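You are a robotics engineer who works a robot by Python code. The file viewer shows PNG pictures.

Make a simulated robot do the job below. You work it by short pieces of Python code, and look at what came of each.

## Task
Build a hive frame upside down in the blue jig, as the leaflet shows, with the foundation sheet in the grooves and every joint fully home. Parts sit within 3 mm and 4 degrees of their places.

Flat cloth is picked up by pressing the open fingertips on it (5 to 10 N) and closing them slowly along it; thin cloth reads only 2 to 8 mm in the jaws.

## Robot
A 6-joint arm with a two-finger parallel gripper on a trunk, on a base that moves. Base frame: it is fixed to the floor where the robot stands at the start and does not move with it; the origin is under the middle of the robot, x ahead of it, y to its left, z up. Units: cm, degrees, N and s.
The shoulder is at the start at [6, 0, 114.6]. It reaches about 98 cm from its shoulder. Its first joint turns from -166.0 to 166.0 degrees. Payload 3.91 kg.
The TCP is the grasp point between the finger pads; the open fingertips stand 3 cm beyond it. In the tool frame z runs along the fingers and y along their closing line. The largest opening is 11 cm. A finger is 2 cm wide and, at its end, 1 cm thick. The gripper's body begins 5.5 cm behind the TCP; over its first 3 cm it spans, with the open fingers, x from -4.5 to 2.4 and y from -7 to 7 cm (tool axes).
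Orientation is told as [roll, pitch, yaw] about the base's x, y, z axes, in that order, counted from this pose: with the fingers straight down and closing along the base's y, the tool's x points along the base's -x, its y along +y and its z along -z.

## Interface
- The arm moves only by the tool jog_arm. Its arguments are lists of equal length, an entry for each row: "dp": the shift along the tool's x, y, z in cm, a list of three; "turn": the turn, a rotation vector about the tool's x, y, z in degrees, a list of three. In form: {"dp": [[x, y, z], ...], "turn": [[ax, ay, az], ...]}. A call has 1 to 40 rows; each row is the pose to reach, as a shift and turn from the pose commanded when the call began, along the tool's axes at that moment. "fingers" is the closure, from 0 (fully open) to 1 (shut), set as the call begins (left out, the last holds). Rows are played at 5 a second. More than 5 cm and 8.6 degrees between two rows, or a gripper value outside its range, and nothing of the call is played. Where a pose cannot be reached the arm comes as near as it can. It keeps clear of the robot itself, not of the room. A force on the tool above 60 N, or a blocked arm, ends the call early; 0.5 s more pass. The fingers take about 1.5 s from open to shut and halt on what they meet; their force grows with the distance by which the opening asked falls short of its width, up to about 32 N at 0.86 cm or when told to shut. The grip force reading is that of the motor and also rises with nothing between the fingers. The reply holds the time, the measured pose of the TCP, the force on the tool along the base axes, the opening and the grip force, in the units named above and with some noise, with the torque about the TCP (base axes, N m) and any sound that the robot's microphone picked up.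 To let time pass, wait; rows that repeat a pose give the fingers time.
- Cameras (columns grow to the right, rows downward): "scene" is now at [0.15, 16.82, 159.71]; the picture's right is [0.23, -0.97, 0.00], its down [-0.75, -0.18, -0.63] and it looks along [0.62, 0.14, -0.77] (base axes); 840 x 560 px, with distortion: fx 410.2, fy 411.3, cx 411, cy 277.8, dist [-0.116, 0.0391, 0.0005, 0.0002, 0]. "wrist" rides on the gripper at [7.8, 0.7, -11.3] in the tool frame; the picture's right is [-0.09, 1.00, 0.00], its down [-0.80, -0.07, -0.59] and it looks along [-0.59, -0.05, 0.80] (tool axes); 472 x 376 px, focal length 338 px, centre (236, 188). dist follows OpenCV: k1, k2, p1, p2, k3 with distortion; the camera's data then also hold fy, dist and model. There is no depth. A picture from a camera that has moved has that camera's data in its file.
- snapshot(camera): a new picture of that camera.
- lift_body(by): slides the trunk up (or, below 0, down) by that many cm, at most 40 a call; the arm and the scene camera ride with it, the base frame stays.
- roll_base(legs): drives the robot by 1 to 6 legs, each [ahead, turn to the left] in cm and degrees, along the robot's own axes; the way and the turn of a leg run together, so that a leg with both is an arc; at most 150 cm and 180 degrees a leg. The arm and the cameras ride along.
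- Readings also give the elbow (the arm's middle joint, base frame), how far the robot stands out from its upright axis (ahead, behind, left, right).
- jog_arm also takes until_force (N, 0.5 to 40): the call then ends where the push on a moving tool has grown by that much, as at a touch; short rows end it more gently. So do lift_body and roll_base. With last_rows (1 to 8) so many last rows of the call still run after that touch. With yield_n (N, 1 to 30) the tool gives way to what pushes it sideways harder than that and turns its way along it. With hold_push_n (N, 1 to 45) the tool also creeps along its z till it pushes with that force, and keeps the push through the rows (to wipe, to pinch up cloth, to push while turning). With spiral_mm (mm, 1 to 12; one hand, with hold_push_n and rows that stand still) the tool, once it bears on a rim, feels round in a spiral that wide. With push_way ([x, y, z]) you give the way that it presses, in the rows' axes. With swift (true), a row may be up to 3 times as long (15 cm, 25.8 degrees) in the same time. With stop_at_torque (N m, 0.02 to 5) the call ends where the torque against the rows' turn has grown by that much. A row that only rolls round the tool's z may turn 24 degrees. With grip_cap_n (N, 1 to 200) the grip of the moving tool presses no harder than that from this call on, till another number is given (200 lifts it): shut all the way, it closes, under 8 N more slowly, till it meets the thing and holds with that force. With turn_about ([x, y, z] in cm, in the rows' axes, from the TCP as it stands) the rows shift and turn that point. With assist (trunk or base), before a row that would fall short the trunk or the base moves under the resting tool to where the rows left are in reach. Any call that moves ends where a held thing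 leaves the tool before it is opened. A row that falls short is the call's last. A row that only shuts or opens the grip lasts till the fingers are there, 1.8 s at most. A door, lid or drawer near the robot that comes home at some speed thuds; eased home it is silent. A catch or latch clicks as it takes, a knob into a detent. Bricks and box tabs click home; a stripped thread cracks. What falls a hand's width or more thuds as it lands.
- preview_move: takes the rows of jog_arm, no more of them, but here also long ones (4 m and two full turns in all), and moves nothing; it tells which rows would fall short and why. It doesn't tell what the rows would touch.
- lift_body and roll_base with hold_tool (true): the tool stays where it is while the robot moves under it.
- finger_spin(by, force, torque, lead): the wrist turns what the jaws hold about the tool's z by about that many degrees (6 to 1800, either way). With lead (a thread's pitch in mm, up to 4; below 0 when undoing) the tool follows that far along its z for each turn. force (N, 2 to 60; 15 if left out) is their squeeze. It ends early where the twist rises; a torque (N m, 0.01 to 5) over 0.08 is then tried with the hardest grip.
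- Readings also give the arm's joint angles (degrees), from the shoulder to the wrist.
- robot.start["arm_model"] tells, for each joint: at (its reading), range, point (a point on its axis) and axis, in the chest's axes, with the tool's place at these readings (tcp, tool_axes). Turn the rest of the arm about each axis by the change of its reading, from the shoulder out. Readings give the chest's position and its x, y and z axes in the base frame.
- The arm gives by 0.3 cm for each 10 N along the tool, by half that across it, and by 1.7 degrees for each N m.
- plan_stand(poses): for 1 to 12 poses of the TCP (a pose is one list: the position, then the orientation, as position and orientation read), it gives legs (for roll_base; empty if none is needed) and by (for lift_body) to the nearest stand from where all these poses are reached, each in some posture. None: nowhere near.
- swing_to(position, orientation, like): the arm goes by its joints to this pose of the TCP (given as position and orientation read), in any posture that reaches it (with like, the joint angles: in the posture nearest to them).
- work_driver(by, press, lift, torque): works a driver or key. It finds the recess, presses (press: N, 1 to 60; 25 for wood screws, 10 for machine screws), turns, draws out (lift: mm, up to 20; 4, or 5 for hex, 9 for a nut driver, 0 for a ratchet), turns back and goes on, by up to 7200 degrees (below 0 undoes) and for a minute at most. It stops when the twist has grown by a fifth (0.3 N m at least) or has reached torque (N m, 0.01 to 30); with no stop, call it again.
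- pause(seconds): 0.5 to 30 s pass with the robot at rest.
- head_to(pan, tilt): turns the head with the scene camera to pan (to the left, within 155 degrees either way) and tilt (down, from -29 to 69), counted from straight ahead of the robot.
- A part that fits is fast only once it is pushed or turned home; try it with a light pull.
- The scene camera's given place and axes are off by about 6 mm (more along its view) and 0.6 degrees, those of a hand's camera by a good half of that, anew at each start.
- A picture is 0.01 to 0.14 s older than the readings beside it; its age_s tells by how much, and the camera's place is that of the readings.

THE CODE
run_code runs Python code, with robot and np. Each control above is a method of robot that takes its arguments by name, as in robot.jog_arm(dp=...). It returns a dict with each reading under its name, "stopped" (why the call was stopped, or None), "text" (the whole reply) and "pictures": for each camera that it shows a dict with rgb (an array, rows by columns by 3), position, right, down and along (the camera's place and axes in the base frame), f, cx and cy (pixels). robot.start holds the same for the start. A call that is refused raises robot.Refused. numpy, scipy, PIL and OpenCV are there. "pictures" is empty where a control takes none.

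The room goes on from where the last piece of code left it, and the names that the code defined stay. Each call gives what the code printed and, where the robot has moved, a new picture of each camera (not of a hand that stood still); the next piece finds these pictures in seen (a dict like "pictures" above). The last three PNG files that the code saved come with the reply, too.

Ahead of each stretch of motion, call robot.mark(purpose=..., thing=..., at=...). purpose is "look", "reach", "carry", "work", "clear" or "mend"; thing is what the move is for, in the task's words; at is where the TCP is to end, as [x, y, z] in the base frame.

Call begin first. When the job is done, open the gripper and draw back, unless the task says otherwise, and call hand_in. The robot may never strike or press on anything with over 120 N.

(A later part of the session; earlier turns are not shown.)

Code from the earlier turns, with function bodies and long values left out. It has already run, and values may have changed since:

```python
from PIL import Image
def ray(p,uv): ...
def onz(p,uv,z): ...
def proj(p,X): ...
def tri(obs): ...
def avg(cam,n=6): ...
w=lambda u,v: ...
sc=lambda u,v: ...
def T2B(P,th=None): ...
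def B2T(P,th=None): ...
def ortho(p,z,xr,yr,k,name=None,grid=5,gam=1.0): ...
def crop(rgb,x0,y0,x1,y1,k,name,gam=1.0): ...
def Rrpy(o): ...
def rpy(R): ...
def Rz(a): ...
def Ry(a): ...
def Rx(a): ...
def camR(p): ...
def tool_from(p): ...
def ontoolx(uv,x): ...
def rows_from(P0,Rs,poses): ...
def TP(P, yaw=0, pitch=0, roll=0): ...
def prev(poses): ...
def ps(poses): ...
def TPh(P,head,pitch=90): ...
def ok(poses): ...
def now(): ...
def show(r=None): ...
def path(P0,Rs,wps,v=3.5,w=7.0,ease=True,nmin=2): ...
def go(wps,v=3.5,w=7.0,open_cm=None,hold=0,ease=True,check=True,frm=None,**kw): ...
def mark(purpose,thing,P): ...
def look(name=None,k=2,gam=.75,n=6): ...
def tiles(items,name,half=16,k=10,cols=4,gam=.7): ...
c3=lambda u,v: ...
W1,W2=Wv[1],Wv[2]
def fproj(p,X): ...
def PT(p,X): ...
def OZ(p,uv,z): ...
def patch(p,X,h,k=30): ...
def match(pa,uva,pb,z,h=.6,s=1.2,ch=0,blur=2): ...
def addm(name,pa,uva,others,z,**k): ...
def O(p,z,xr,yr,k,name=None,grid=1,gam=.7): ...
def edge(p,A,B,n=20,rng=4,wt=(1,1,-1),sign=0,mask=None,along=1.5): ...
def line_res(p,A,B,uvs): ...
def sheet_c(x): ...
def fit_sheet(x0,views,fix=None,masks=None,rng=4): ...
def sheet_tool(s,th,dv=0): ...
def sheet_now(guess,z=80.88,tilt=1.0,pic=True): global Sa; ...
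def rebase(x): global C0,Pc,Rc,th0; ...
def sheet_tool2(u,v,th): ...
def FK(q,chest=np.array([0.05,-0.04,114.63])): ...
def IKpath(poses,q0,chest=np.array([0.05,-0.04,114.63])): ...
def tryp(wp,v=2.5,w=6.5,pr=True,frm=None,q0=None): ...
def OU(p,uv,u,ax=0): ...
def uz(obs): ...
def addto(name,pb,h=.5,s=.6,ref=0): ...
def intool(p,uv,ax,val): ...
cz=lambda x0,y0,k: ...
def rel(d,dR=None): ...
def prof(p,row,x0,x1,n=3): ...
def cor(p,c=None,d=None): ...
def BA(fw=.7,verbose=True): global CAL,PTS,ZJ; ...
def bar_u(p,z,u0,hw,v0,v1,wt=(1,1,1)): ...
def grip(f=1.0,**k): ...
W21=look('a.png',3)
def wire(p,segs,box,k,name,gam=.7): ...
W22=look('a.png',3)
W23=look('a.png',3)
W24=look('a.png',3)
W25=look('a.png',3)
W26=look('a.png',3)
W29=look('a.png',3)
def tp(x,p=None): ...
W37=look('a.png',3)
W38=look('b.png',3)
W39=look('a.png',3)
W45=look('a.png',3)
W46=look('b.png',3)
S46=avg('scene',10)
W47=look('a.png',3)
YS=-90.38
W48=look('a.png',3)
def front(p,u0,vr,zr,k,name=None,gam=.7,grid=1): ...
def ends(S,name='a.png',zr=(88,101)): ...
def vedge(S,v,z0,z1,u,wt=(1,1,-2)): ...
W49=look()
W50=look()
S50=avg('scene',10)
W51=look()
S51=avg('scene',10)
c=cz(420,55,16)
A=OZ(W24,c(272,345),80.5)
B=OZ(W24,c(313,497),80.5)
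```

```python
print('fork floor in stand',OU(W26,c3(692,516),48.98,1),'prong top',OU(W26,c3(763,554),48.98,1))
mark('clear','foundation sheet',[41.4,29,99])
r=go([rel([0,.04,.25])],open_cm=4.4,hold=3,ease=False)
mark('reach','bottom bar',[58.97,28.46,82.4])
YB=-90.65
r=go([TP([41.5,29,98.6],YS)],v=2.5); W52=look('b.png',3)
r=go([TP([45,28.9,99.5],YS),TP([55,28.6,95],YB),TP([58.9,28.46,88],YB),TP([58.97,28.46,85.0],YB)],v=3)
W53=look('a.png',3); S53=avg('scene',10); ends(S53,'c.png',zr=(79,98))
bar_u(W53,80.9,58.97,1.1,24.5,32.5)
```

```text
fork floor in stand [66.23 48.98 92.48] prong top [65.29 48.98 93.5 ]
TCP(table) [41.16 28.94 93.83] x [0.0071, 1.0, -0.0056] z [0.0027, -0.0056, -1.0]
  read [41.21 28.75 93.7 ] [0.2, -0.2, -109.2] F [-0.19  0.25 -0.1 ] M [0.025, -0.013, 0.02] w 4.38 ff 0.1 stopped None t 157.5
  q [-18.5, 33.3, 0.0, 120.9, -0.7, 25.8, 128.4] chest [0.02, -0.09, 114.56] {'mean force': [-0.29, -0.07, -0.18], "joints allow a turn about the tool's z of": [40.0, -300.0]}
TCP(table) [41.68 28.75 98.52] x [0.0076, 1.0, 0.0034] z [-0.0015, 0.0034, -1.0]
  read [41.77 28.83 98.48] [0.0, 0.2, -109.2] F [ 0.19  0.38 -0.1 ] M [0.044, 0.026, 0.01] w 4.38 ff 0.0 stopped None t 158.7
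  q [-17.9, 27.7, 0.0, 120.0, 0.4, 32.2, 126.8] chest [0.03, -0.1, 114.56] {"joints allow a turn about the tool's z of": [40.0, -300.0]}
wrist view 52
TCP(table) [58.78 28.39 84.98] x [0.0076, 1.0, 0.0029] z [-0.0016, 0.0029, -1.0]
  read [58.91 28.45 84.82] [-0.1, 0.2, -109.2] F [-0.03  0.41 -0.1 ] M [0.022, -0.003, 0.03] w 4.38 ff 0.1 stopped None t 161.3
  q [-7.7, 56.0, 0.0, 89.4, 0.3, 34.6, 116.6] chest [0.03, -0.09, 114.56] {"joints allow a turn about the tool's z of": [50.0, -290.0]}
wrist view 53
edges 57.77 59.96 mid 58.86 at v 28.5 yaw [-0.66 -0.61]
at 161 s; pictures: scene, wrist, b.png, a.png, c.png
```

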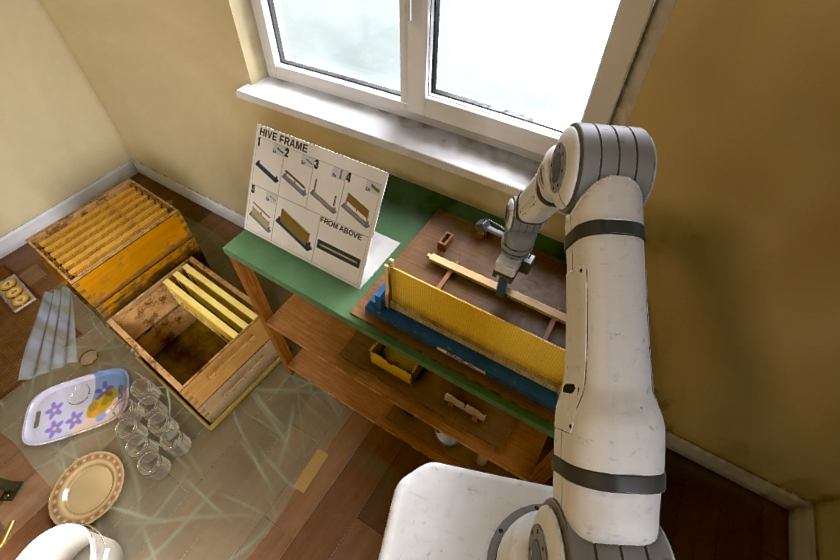

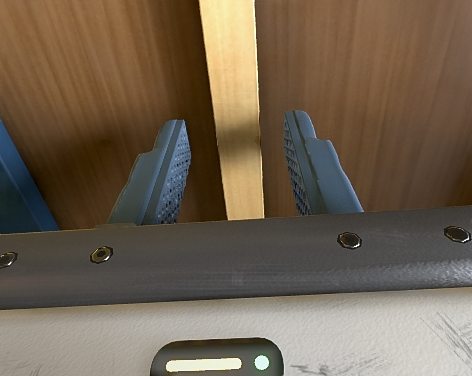

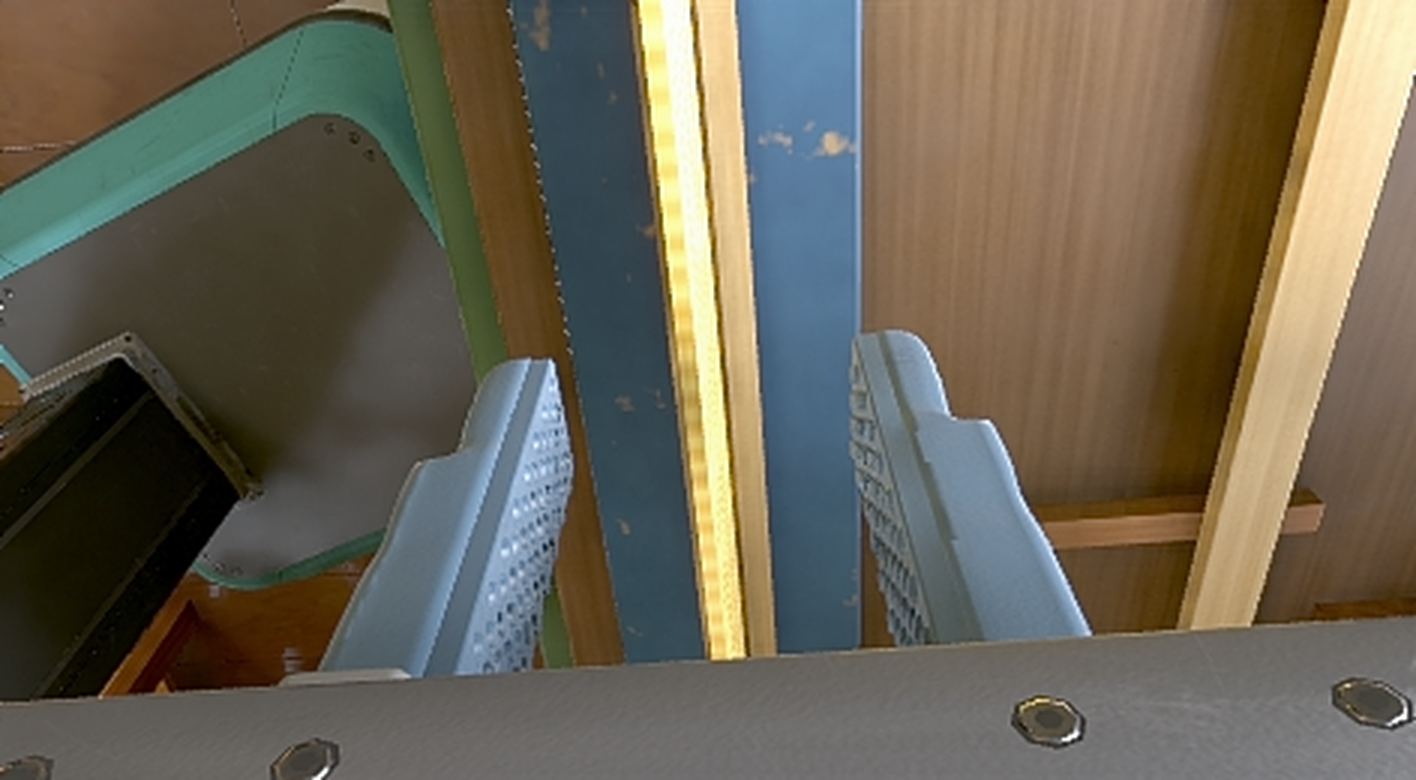

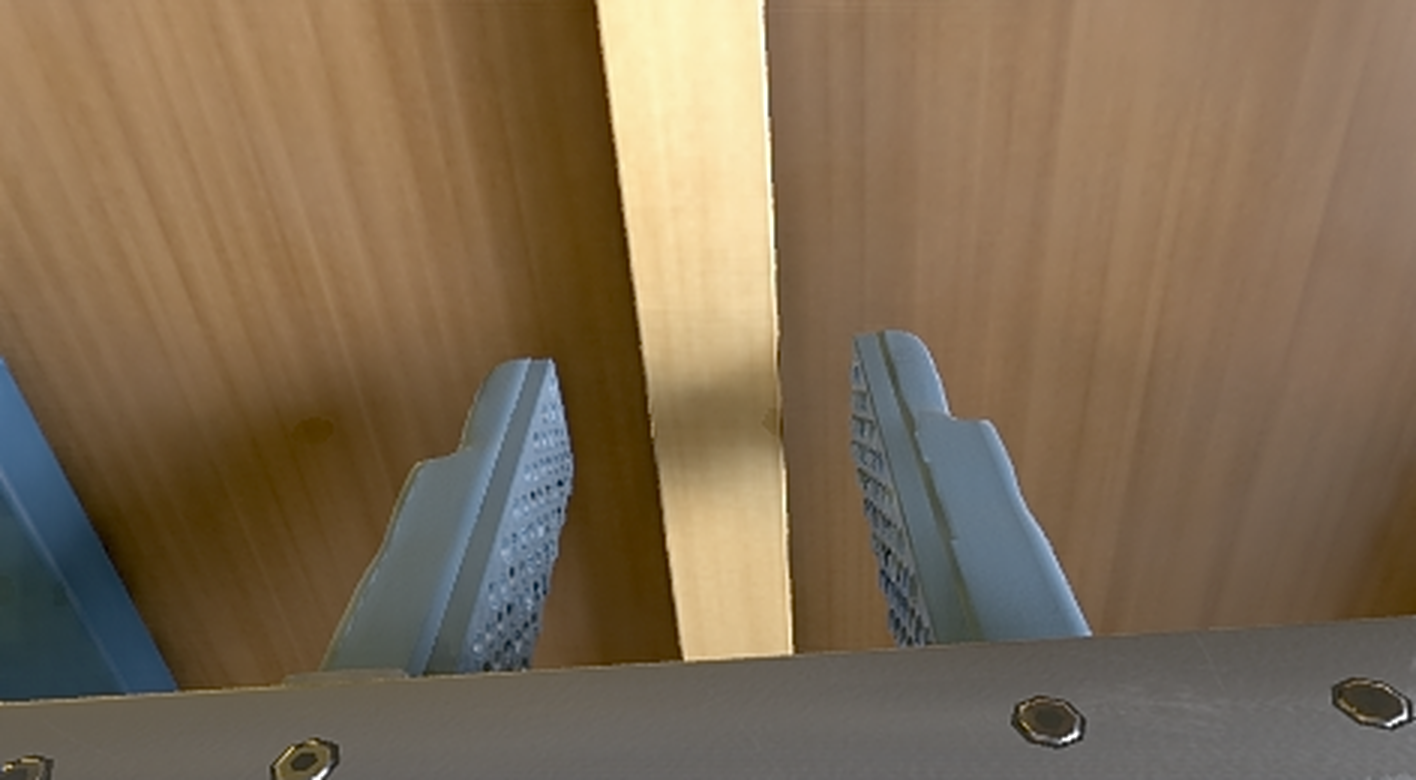

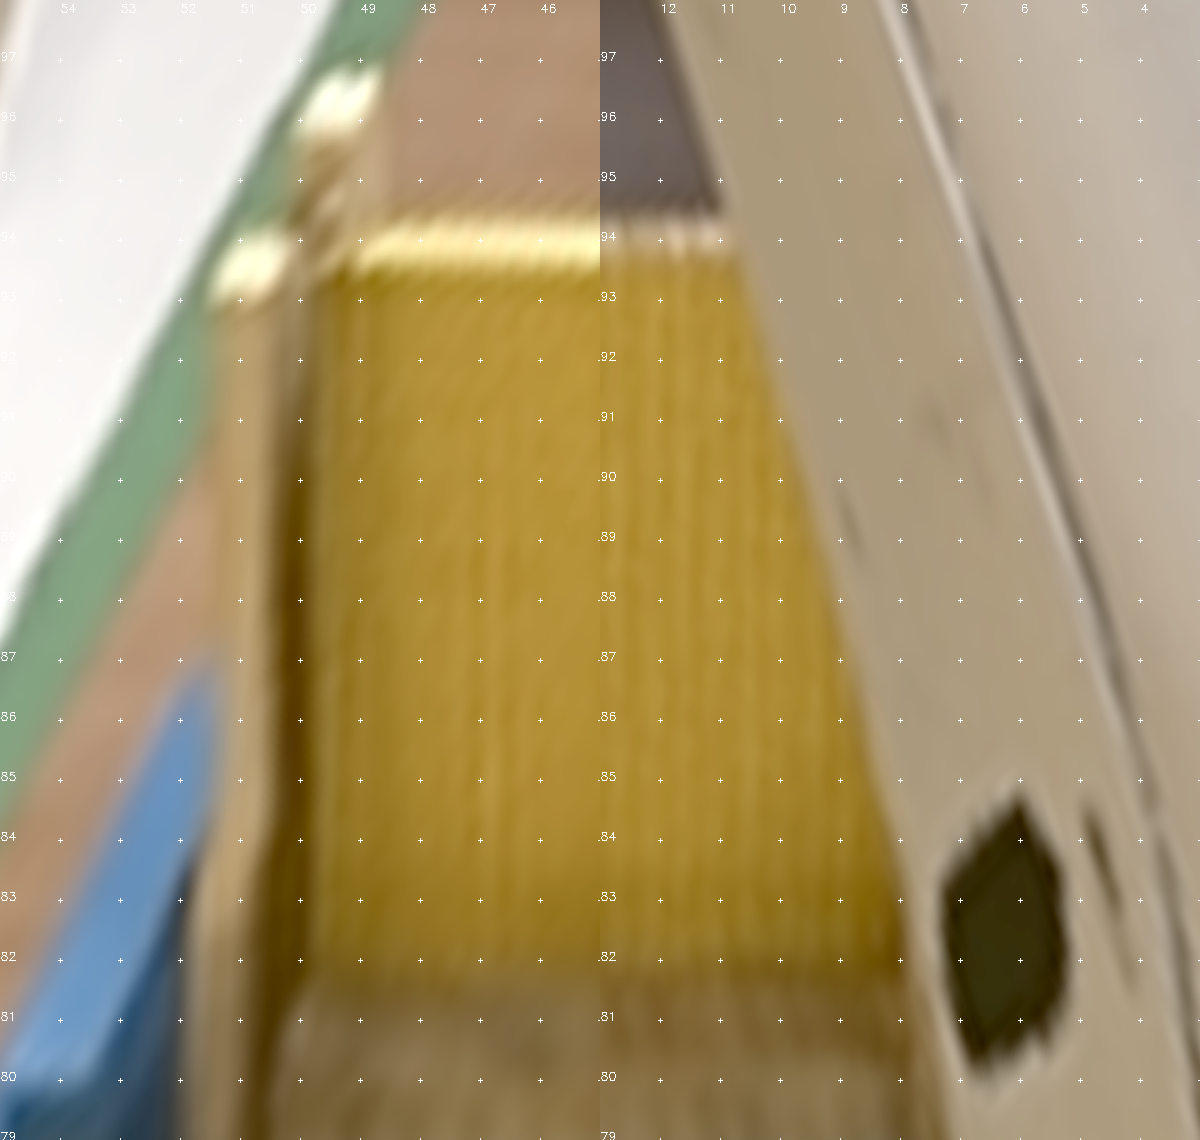

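```python
r=go([rel([.06,.03,-2.55],Rz(-.15))],v=.6,until_force=6); assert r['stopped'] is None
vs=[B2T(r['position']),B2T(now()[0])]
r=grip(); vs+=[B2T(r['position']),B2T(now()[0])]; Pg3,Rg3=now(); g3=np.mean(vs,0); print('grip at',g3)
assert 2.0<r['width']<2.4 and r['finger_force']>25
W54=look()
vt=28.83+(g3[1]-28.46); zs=g3[2]+94.93-80.9
mark('carry','bottom bar',[41.4,vt,zs])
r=go([TP([58.5,28.5,88],YB),TP([53,28.6,98],YS),TP([46,vt,101],YS),TP([42,vt,100.3],YS),TP([41.42,vt,99.3],YS),TP([41.42,vt,zs+1.7],YS)],v=2.5)
W55=look('b.png',3); S55=avg('scene',12); ends(S55,'a.png',zr=(89,100))
```

```text
TCP(table) [58.93 28.78 82.41] x [0.0158, 0.9999, 0.0025] z [-0.0023, 0.0026, -1.0]
  read [58.98 28.71 82.48] [-0.1, 0.2, -109.7] F [-0.69 -0.13 -0.4 ] M [-0.032, 0.031, -0.02] w 4.38 ff 0.1 stopped None t 163.2
  q [-7.9, 59.1, 0.0, 87.8, 0.4, 33.1, 117.3] chest [0.04, -0.09, 114.56] {"joints allow a turn about the tool's z of": [50.0, -290.0]}
TCP(table) [58.88 28.76 82.41] x [0.0158, 0.9999, 0.0023] z [-0.0026, 0.0023, -1.0]
  read [58.9  28.83 82.31] [-0.1, 0.2, -109.7] F [ 0.15  0.79 -0.2 ] M [0.003, -0.041, -0.03] w 2.1 ff 32.1 stopped None t 164.2
  q [-7.9, 59.1, 0.0, 87.9, 0.4, 33.0, 117.3] chest [0.04, -0.09, 114.56] {'mean force': [0.18, 0.2, -0.14], "joints allow a turn about the tool's z of": [50.0, -290.0]}
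grip at [58.92 28.77 82.4 ]
wrist view 54
TCP(table) [41.57 29.09 98.14] x [0.0064, 1.0, -0.0027] z [0.0033, -0.0027, -1.0]
  read [41.63 29.12 98.09] [0.3, -0.1, -109.3] F [-0.29  0.54  0.4 ] M [0.003, 0.022, -0.03] w 2.09 ff 31.7 stopped None t 167.7
  q [-18.4, 28.3, 0.0, 119.9, -0.6, 31.8, 128.1] chest [0.04, -0.08, 114.56] {"joints allow a turn about the tool's z of": [40.0, -300.0]}
wrist view 55
at 168 s; pictures: scene, wrist, b.png, a.png
```

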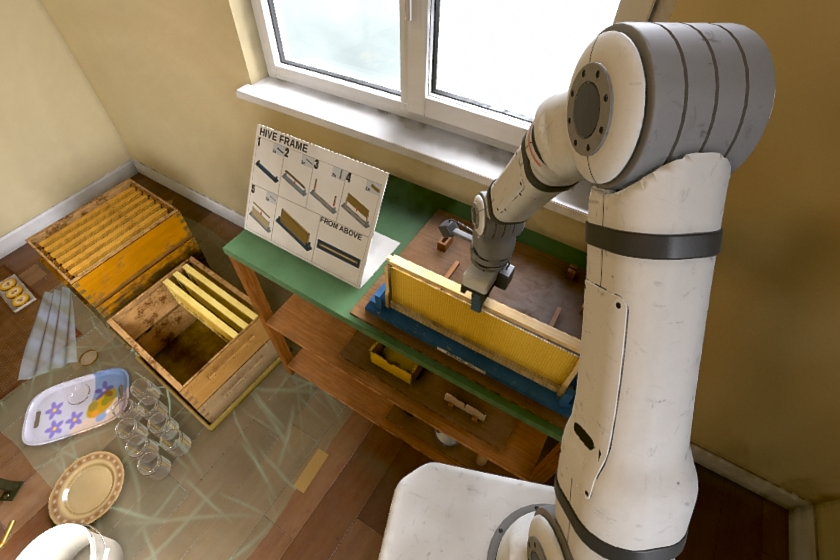

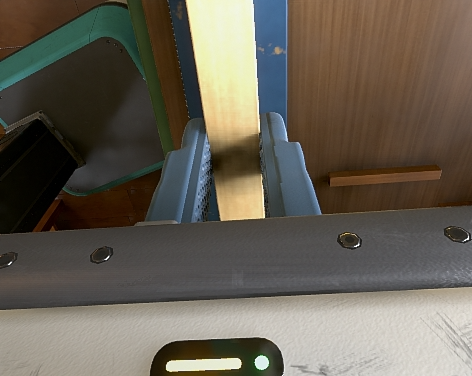

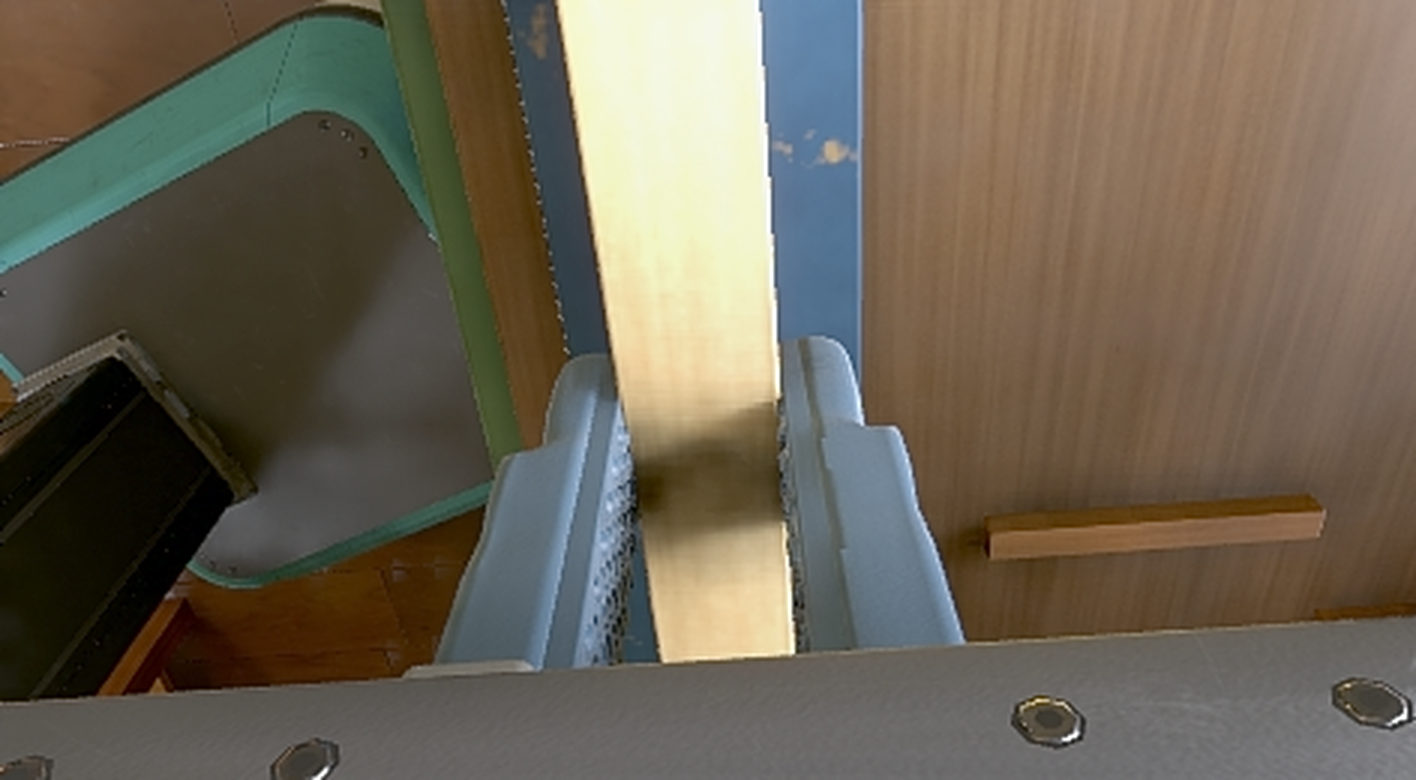

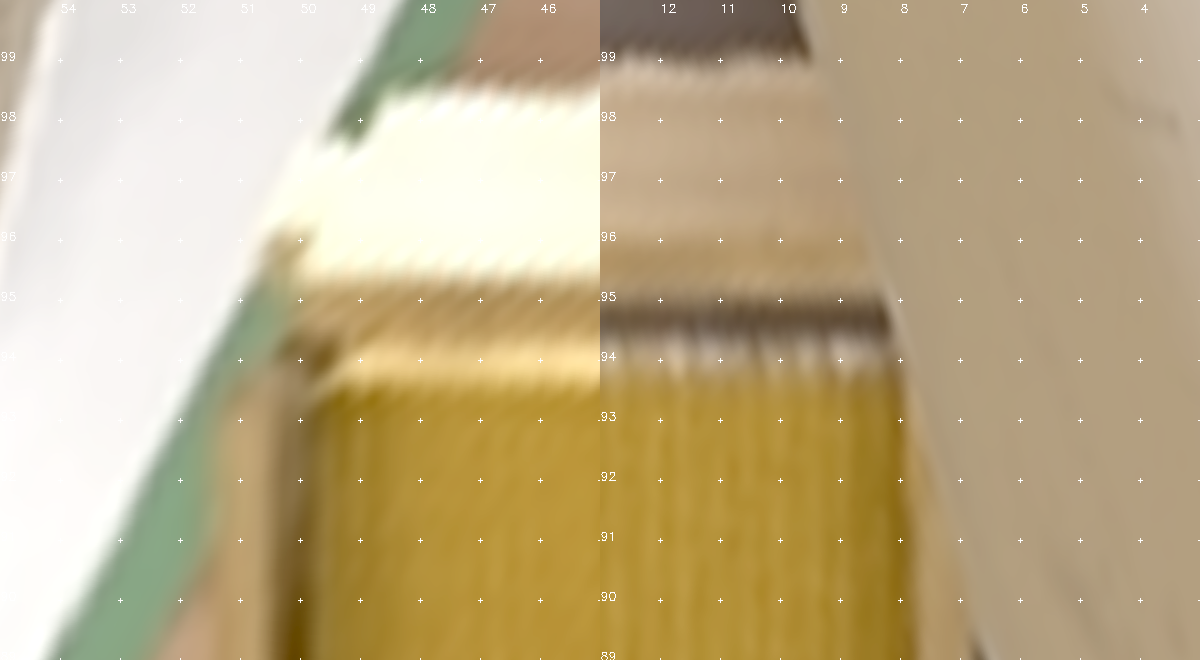

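```python
def inhand(p,zt,hw,wt=(1,1,-1)):
    P,R=tool_from(p); out=[]
    for s in(-1,1):
        pts=[]
        for xa,xb in((5.3,1.8),(-2.0,-4.0)):
            e=edge(p,B2T(P+R@[xa,s*hw,zt]),B2T(P+R@[xb,s*hw,zt]),14,5,wt); pts+=[intool(p,a,2,zt) for a in e]
        X=np.array(pts); k=np.polyfit(X[:,0],X[:,1],1); out.append(k)
    print('in hand y',out[0][1].round(3),out[1][1].round(3),'deg',np.degrees([out[0][0],out[1][0]]))
inhand(W54,1.5,1.1);inhand(W55,1.5,1.1);inhand(W21,1.5,1.25)
for p in (W51,W52,W55):
    print('TCP',B2T(tool_from(p)[0])); bar_u(p,80.5,41.45,4.5,24,32,wt=(-1,0,1))
    print('chip',OZ(p,match(W52,c3(833,143),p,80.53,h=.5,s=.6)[0],80.53))
print('chip in W21',OZ(W21,c3(538,268),80.53),OZ(W22,c3(510,309),80.53),OZ(W23,c3(472,412),80.53))
Image.fromarray(np.hstack([O(S55,96.5,(37,46),(45,54),55,gam=1.5),O(S53,94.93,(37,46),(45,54),55,gam=1.5),O(S53,80.9,(54.7,63.7),(44.6,53.6),55,gam=1.5)])).save('a.png')
```

```text
in hand y -1.102 1.092 deg [-0.4  -0.35]
in hand y -1.106 1.097 deg [-0.36 -0.31]
in hand y -1.249 1.231 deg [0.05 0.3 ]
TCP [41.41 28.92 93.93]
edges 37.0 45.92 mid 41.46 at v 28.0 yaw [-0.46 -0.44]
chip [45.17 28.79 80.53]
TCP [41.68 28.75 98.52]
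edges 36.9 45.82 mid 41.36 at v 28.0 yaw [-0.4  -0.32]
chip [45.07 28.74 80.53]
TCP [41.57 29.09 98.14]
edges 36.85 45.78 mid 41.31 at v 28.0 yaw [-0.34 -0.5 ]
chip [45.03 28.85 80.53]
chip in W21 [45.22 28.76 80.53] [45.11 28.83 80.53] [44.97 28.83 80.53]
at 168 s; pictures: a.png
```

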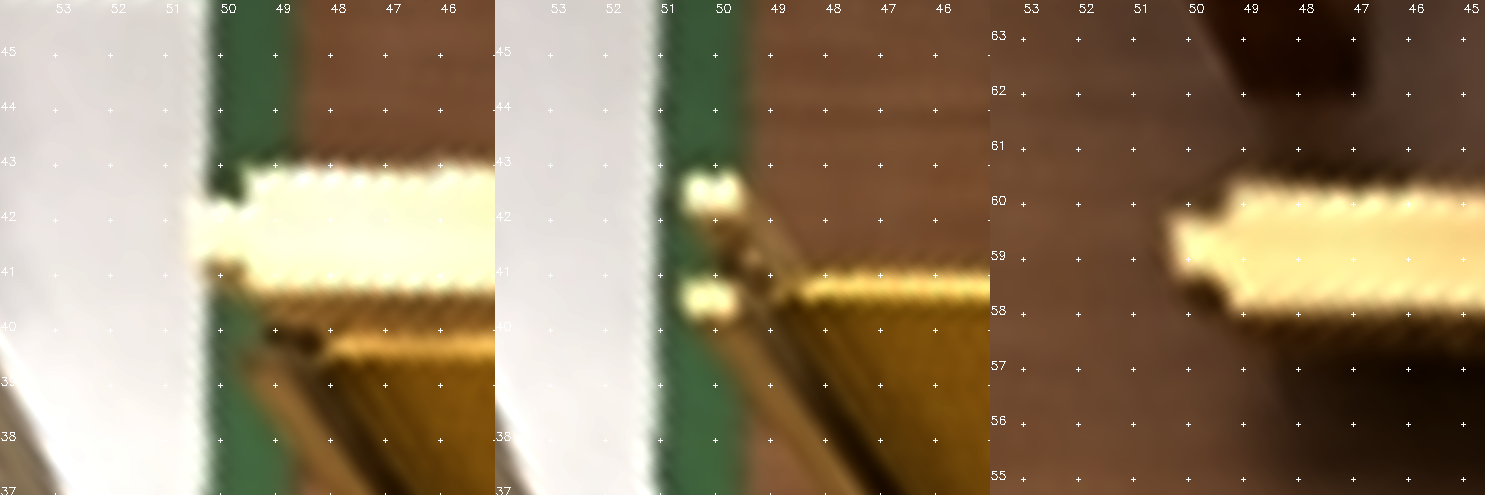

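```python
r=go([rel([-.2,.06,-.42],Rz(-.35)@Rx(.25))],v=.12,w=.12,ease=False)
W56=look(); S56=avg('scene',12); ends(S56,'b.png',zr=(89,100))
def chk(p):
    P,R=tool_from(p); ch=OZ(p,match(W52,c3(833,143),p,80.53,h=.5,s=.6)[0],80.53); print('TCP by chip',B2T(P)-(ch-[45.1,28.8,80.53]))
chk(W56); chk(W51); chk(W50); chk(W49)
Image.fromarray(np.hstack([O(S56,96.2,(37,46),(45,54),55,gam=1.5),O(S53,94.93,(37,46),(45,54),55,gam=1.5)])).save('a.png')
```

```text
TCP(table) [41.46 29.27 97.81] x [0.0071, 1.0, 0.0039] z [-0.0016, 0.004, -1.0]
  read [41.41 29.29 97.64] [-0.1, 0.2, -109.1] F [ 0.19 -0.57  0.  ] M [-0.003, 0.009, -0.01] w 2.09 ff 32.3 stopped None t 168.9
  q [-18.4, 28.6, 0.0, 120.1, 0.3, 31.3, 127.3] chest [0.03, -0.07, 114.56] {"joints allow a turn about the tool's z of": [40.0, -300.0]}
wrist view 56
TCP by chip [41.46 29.17 97.81]
TCP by chip [41.34 28.93 93.93]
TCP by chip [41.37 28.93 94.73]
TCP by chip [ 41.45  29.1  103.62]
at 169 s; pictures: scene, wrist, b.png, a.png
```

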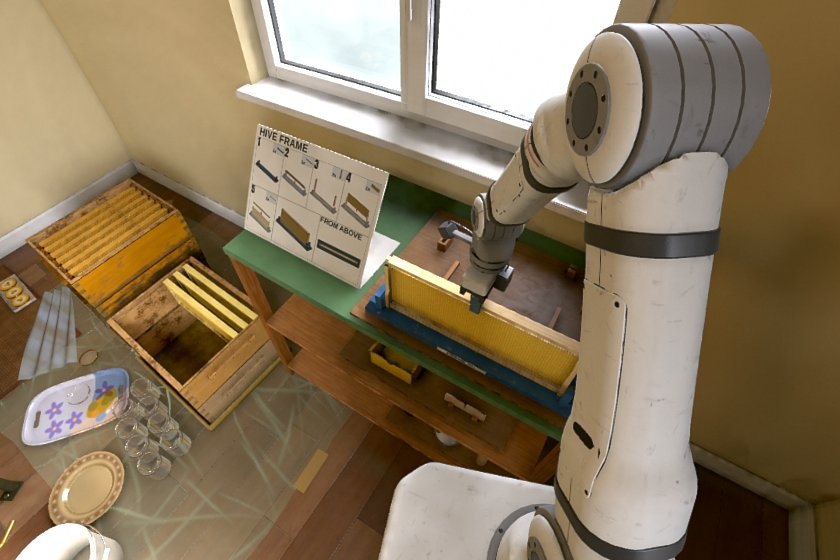

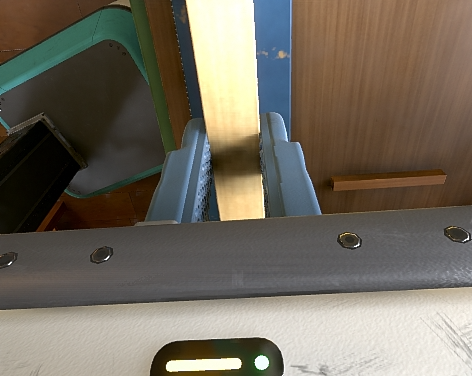

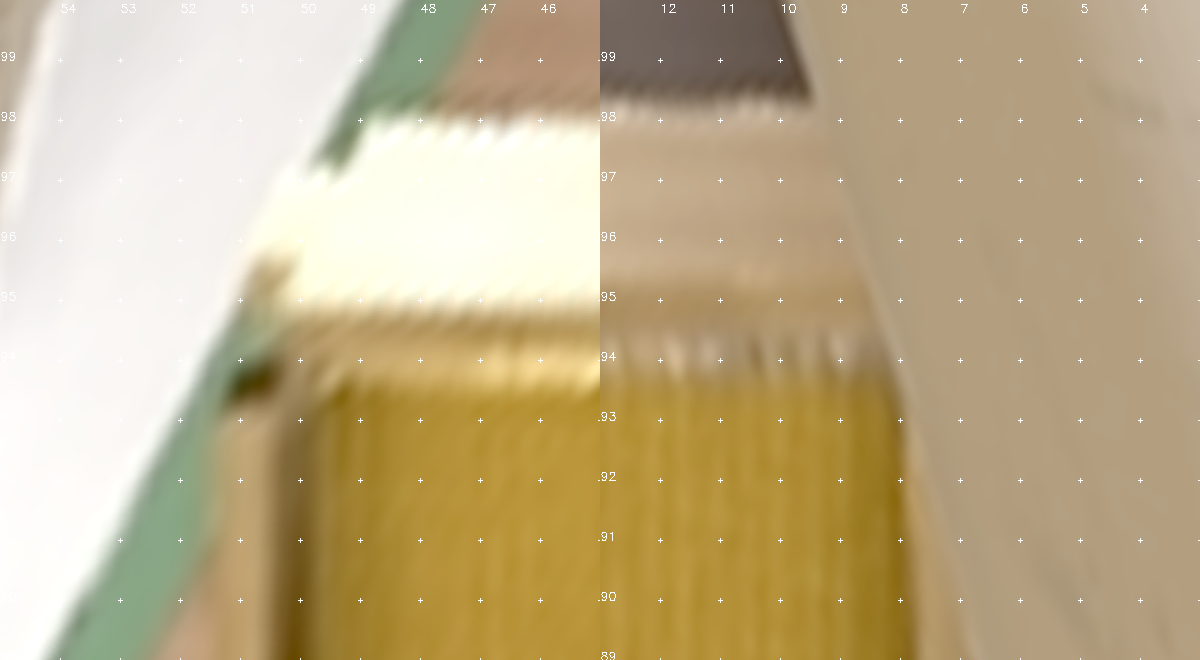

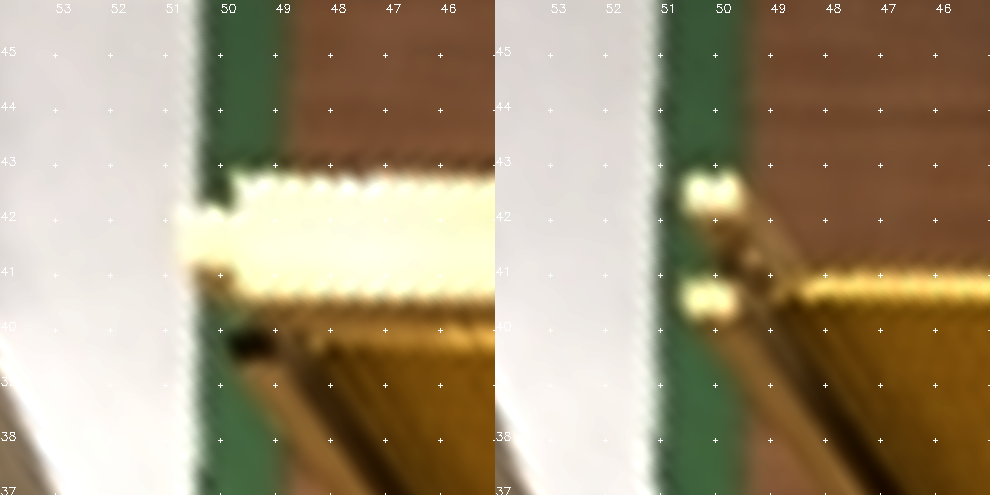

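```python
mark('work','bottom bar',[41.36,29.1,96.4])
r=go([rel([-.1,-.07,-.15],Rz(-.2)),rel([-.1,-.07,-1.35],Rz(-.2))],v=.1,w=.1,ease=False,hold=2,until_force=4)
W57=look(); S57=avg('scene',12); ends(S57,'b.png',zr=(89,100)); chk(W57); inhand(W57,1.5,1.1)
Image.fromarray(np.hstack([O(S57,94.93,(37,46),(45,54),55,gam=1.5),O(S53,94.93,(37,46),(45,54),55,gam=1.5)])).save('a.png')
```

```text
TCP(table) [41.37 29.05 96.88] x [0.0143, 0.9999, -0.0003] z [-0.0021, -0.0003, -1.0]
  read [41.3  29.04 96.74] [0.0, -0.1, -109.7] F [-0.07  0.51  0.9 ] M [-0.209, 0.024, -0.01] w 2.09 ff 31.7 stopped stopped in row 14: the force on the tool changed by as much as was asked; the commanded pose now lies on the row's line, as far along as the tool got t 172.2
  q [-18.6, 29.6, 0.0, 120.5, 0.0, 30.0, 128.3] chest [0.02, -0.09, 114.56] {"joints allow a turn about the tool's z of": [40.0, -300.0], 'stopped in row 14': "the force on the tool changed by as much as was asked; the commanded pose now lies on the row's line, as far along as the tool got"}
wrist view 57
TCP by chip [41.26 29.06 96.88]
in hand y -1.108 1.098 deg [ 0.08 -0.07]
at 172 s; pictures: scene, wrist, b.png, a.png
```

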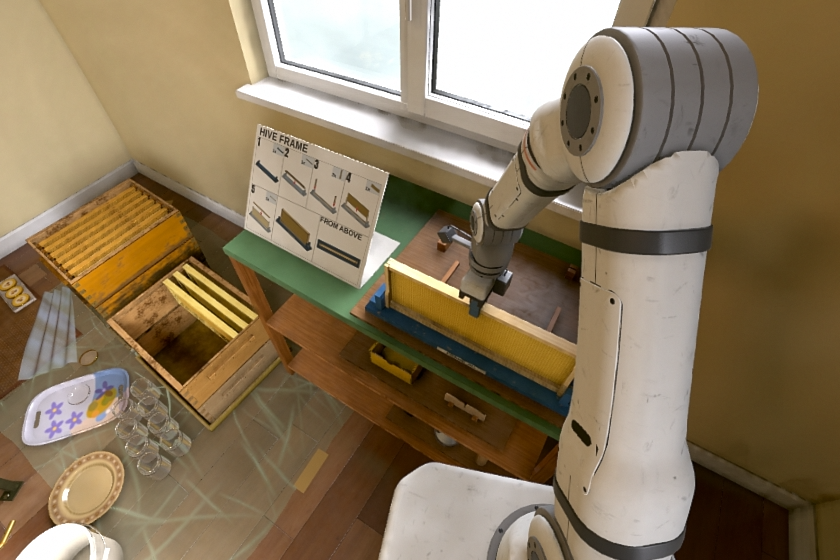

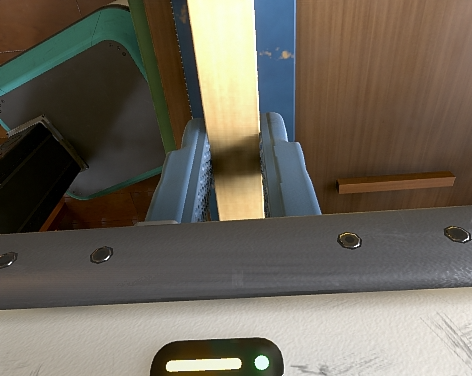

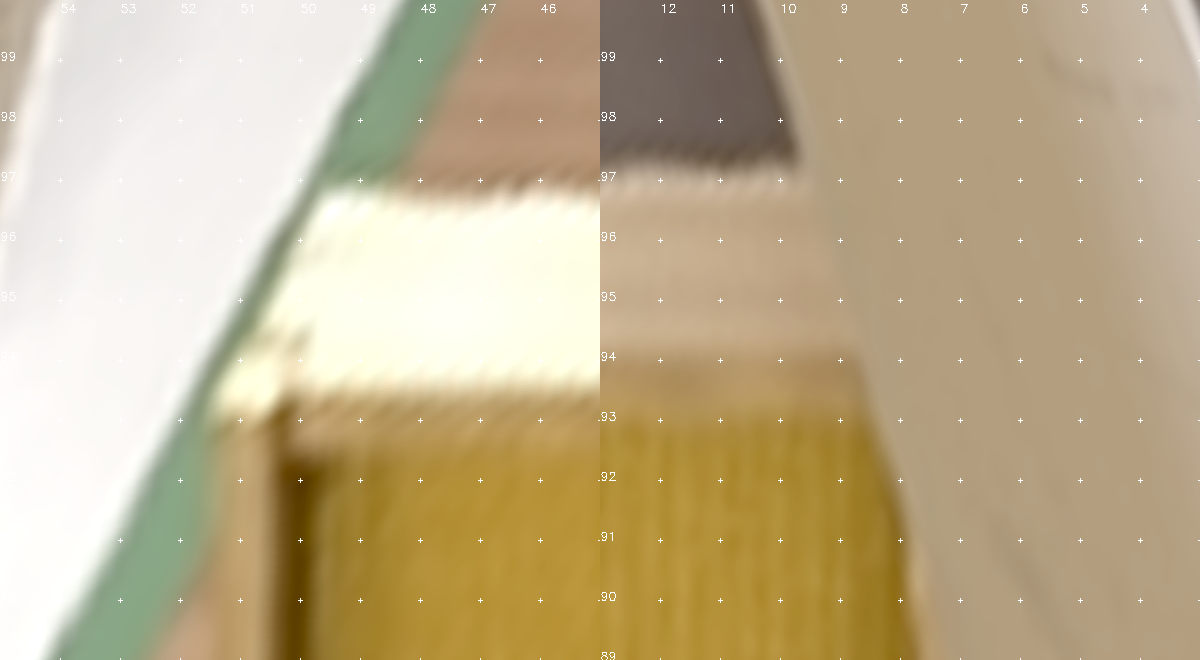

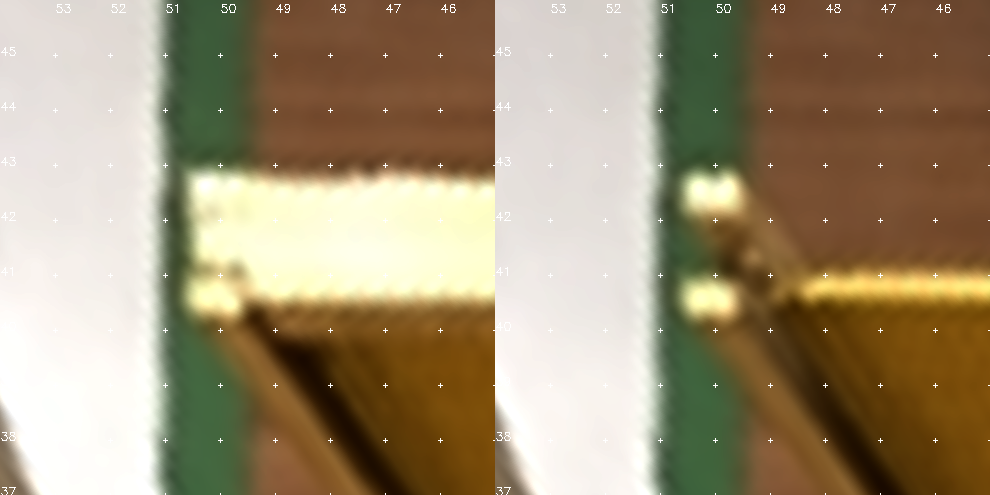

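```python
mark('mend','bottom bar',[41.4,29.13,96.4])
r=go([rel([.02,0,.22]),rel([.11,.07,.27],Rz(.3))],v=.1,w=.1,ease=False,hold=2)
W58=look(); S58=avg('scene',12); ends(S58,'b.png',zr=(84,100)); chk(W58); inhand(W58,1.5,1.1)
def bar_line(S):
    out=[]
    for v in (12,16,20,38,42,46):
        u=41.37+(v-28.8)*.0068
        e=edge(S,[u,v-1.5,97],[u,v+1.5,97],8,5,(1,1,1)); out.append(np.median([OU(S,a,u)[2] for a in e]))
    print('far edge apparent z',np.array(out))
for S in (S55,S56,S57,S58): bar_line(S)
```

```text
TCP(table) [41.29 29.21 97.02] x [0.0164, 0.9999, 0.0042] z [-0.0004, 0.0042, -1.0]
  read [41.37 29.22 96.96] [-0.1, 0.3, -109.7] F [-0.25  0.13 -0.2 ] M [0.013, -0.006, 0.03] w 2.09 ff 32.0 stopped None t 173.9
  q [-18.6, 29.4, 0.0, 120.3, 0.4, 30.2, 128.0] chest [0.03, -0.08, 114.56] {'mean force': [0.08, -0.37, -0.4], "joints allow a turn about the tool's z of": [40.0, -300.0]}
wrist view 58
TCP by chip [41.3  29.2  97.02]
in hand y -1.107 1.098 deg [ 0.07 -0.08]
far edge apparent z [96.04 95.97 95.91 95.57 95.52 98.45]
far edge apparent z [98.27 98.24 98.2  98.06 98.01 97.96]
far edge apparent z [97.17 97.12 97.06 96.81 96.76 96.69]
far edge apparent z [97.37 97.39 97.31 97.17 97.1  97.09]
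at 174 s; pictures: scene, wrist, b.png
```

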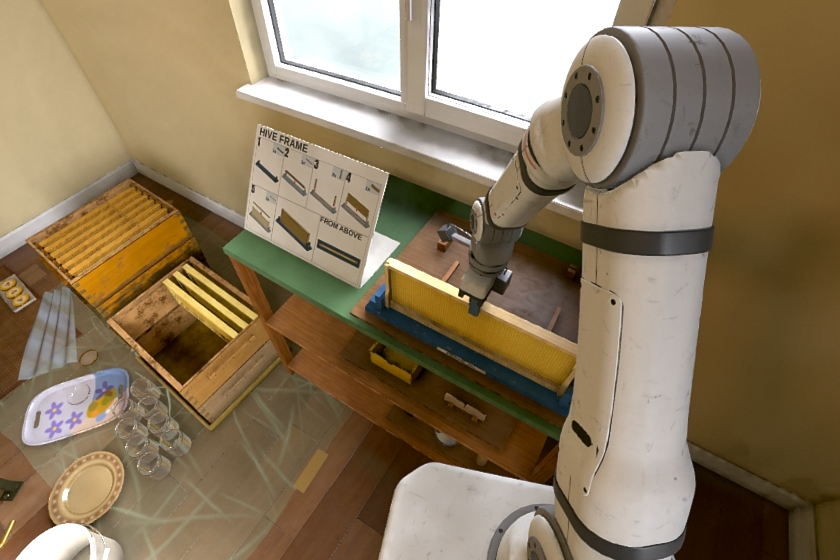

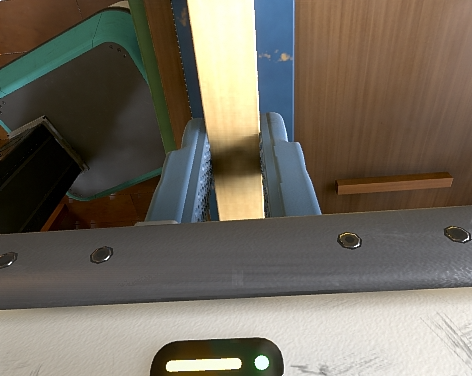

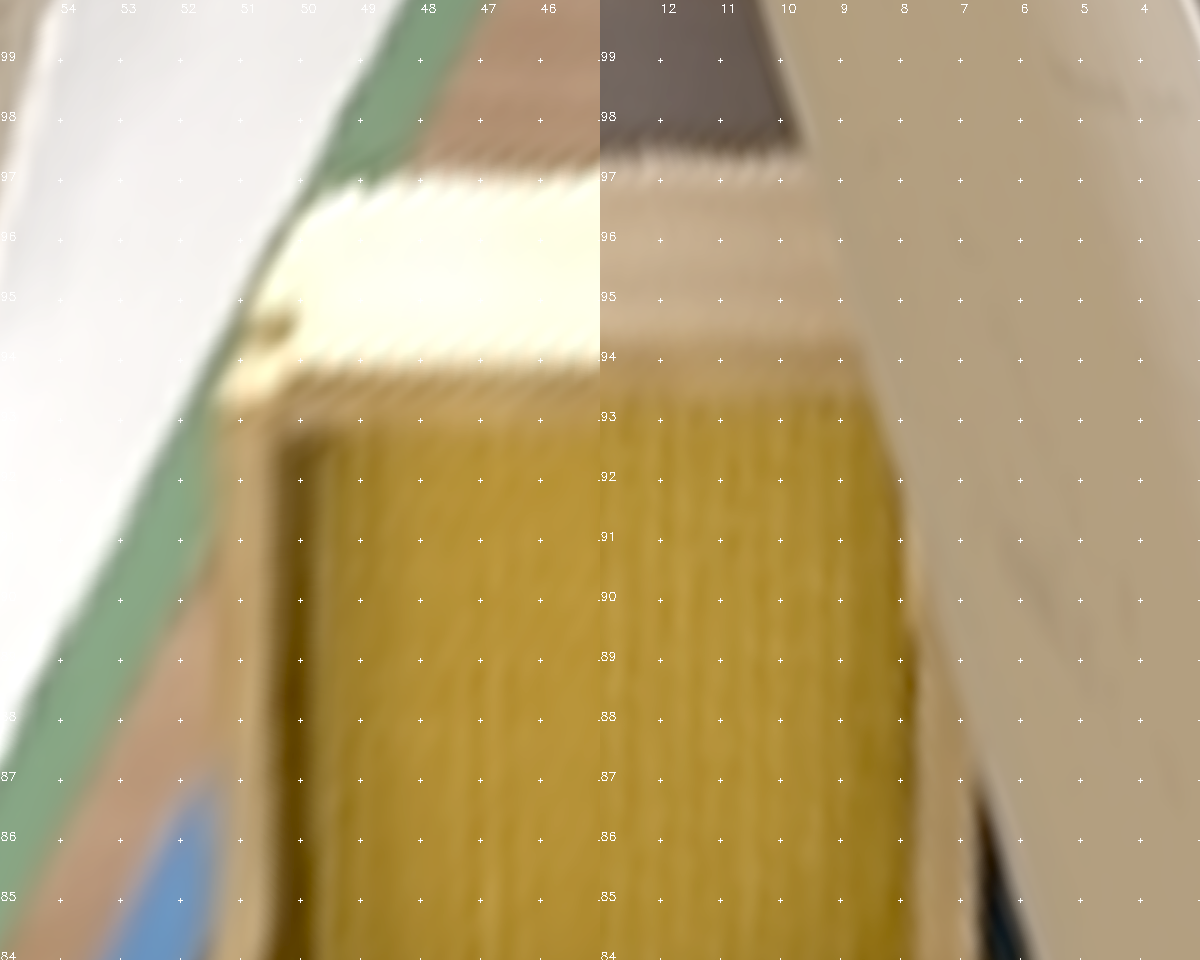

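```python
r=go([rel([.04,0,0],Rz(.25))],v=.1,w=.125,ease=False,hold=1)
W59=look(); S59=avg('scene',12); chk(W59); inhand(W59,1.5,1.1); bar_line(S59)
```

```text
TCP(table) [41.32 29.24 97.06] x [0.0101, 0.9999, 0.0039] z [-0.0017, 0.0039, -1.0]
  read [41.42 29.21 96.99] [-0.1, 0.1, -109.2] F [ 0.15  0.79 -0.8 ] M [-0.01, 0.028, 0.01] w 2.09 ff 31.9 stopped None t 174.8
  q [-18.6, 29.4, 0.0, 120.2, 0.4, 30.3, 127.4] chest [0.03, -0.08, 114.56] {"joints allow a turn about the tool's z of": [40.0, -300.0]}
wrist view 59
TCP by chip [41.37 29.21 97.06]
in hand y -1.107 1.098 deg [ 0.08 -0.07]
far edge apparent z [97.71 97.62 97.52 97.15 97.05 96.97]
at 175 s; pictures: scene, wrist
```

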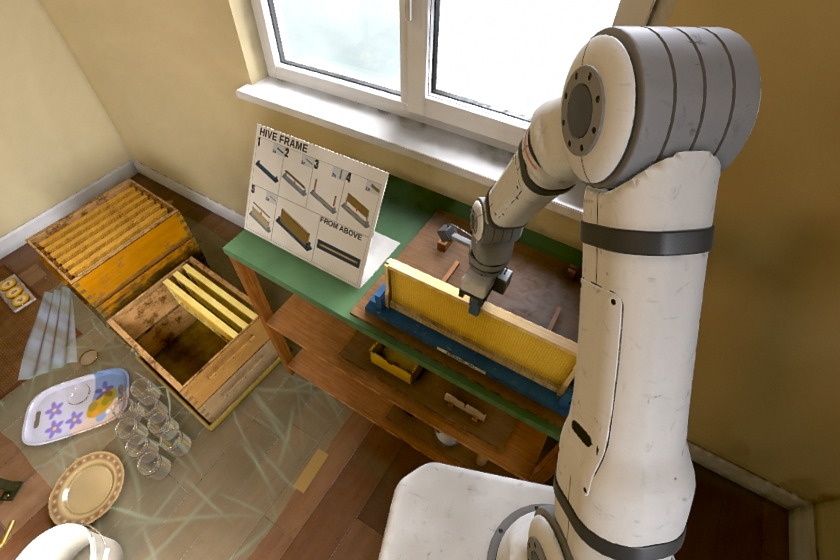

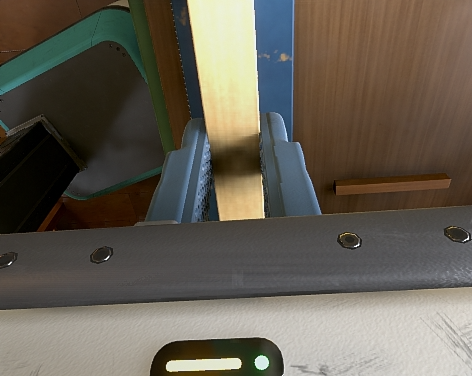

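```python
mark('work','bottom bar',[41.38,29.2,96.4])
r=go([rel([.02,-.03,-.62],Rx(1.05))],v=.08,w=.14,ease=False,hold=2,until_force=5)
W60=look(); S60=avg('scene',12); chk(W60); bar_line(S60); ends(S60,'b.png',zr=(86,99))
```

```text
TCP(table) [41.41 29.15 96.47] x [0.0093, 0.9997, 0.0219] z [-0.0039, 0.0219, -0.9998]
  read [41.61 29.26 96.36] [-0.2, 1.3, -109.1] F [ 0.09  0.35 -0.3 ] M [0.006, 0.044, 0.0] w 2.09 ff 31.8 stopped None t 177.0
  q [-18.0, 30.0, 0.0, 120.7, 2.4, 28.7, 125.1] chest [0.03, -0.08, 114.56] {'mean force': [0.02, -0.28, -0.38], "joints allow a turn about the tool's z of": [40.0, -290.0]}
wrist view 60
TCP by chip [41.42 29.18 96.47]
far edge apparent z [96.8  96.8  96.79 96.78 96.76 96.77]
at 177 s; pictures: scene, wrist, b.png
```

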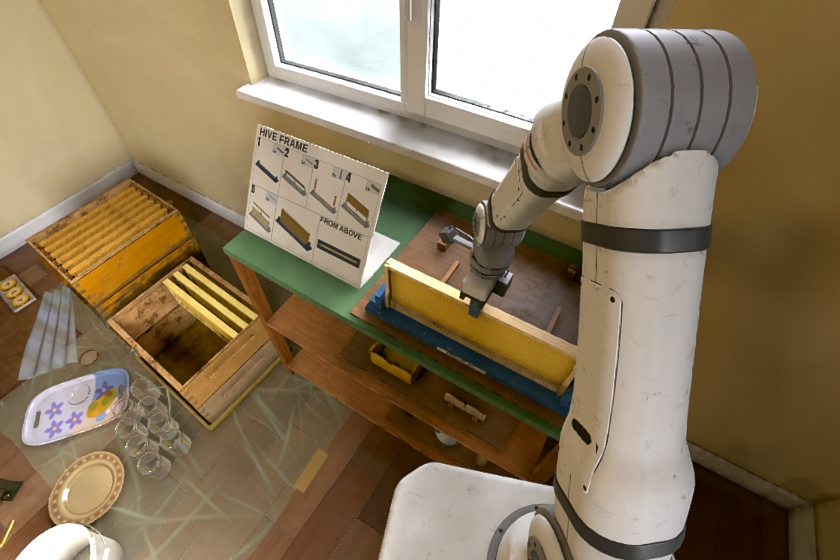

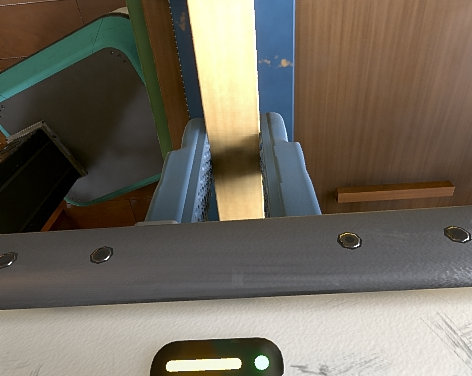

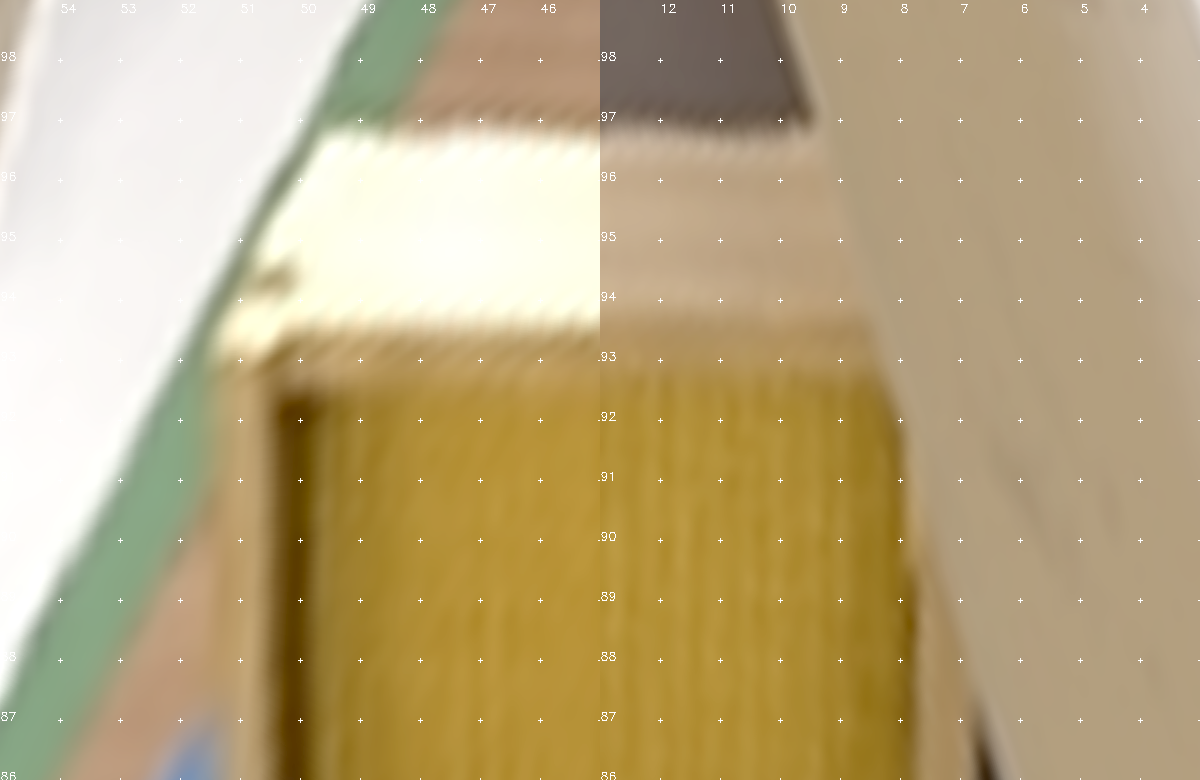

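```python
r=go([rel([-.03,-.04,-.85])],v=.14,ease=False,hold=2)
W61=look(); S61=avg('scene',12); chk(W61); bar_line(S61); ends(S61,'b.png',zr=(86,99))
```

```text
TCP(table) [41.41 29.11 96.27] x [0.0059, 0.9997, 0.0252] z [-0.0015, 0.0252, -0.9997]
  read [41.46 29.05 96.08] [-0.1, 1.4, -109.1] F [ 0.63 -0.31 17.6 ] M [-0.01, 0.028, 0.04] w 2.09 ff 32.2 stopped None t 178.9
  q [-18.0, 30.5, 0.0, 120.5, 2.5, 28.3, 125.0] chest [-0.12, -0.1, 114.59] {'mean force': [-0.13, -0.05, 16.43], "joints allow a turn about the tool's z of": [40.0, -290.0]}
wrist view 61
TCP by chip [41.46 29.16 96.27]
far edge apparent z [96.71 96.74 96.7  96.66 96.66 96.67]
at 179 s; pictures: scene, wrist, b.png
```

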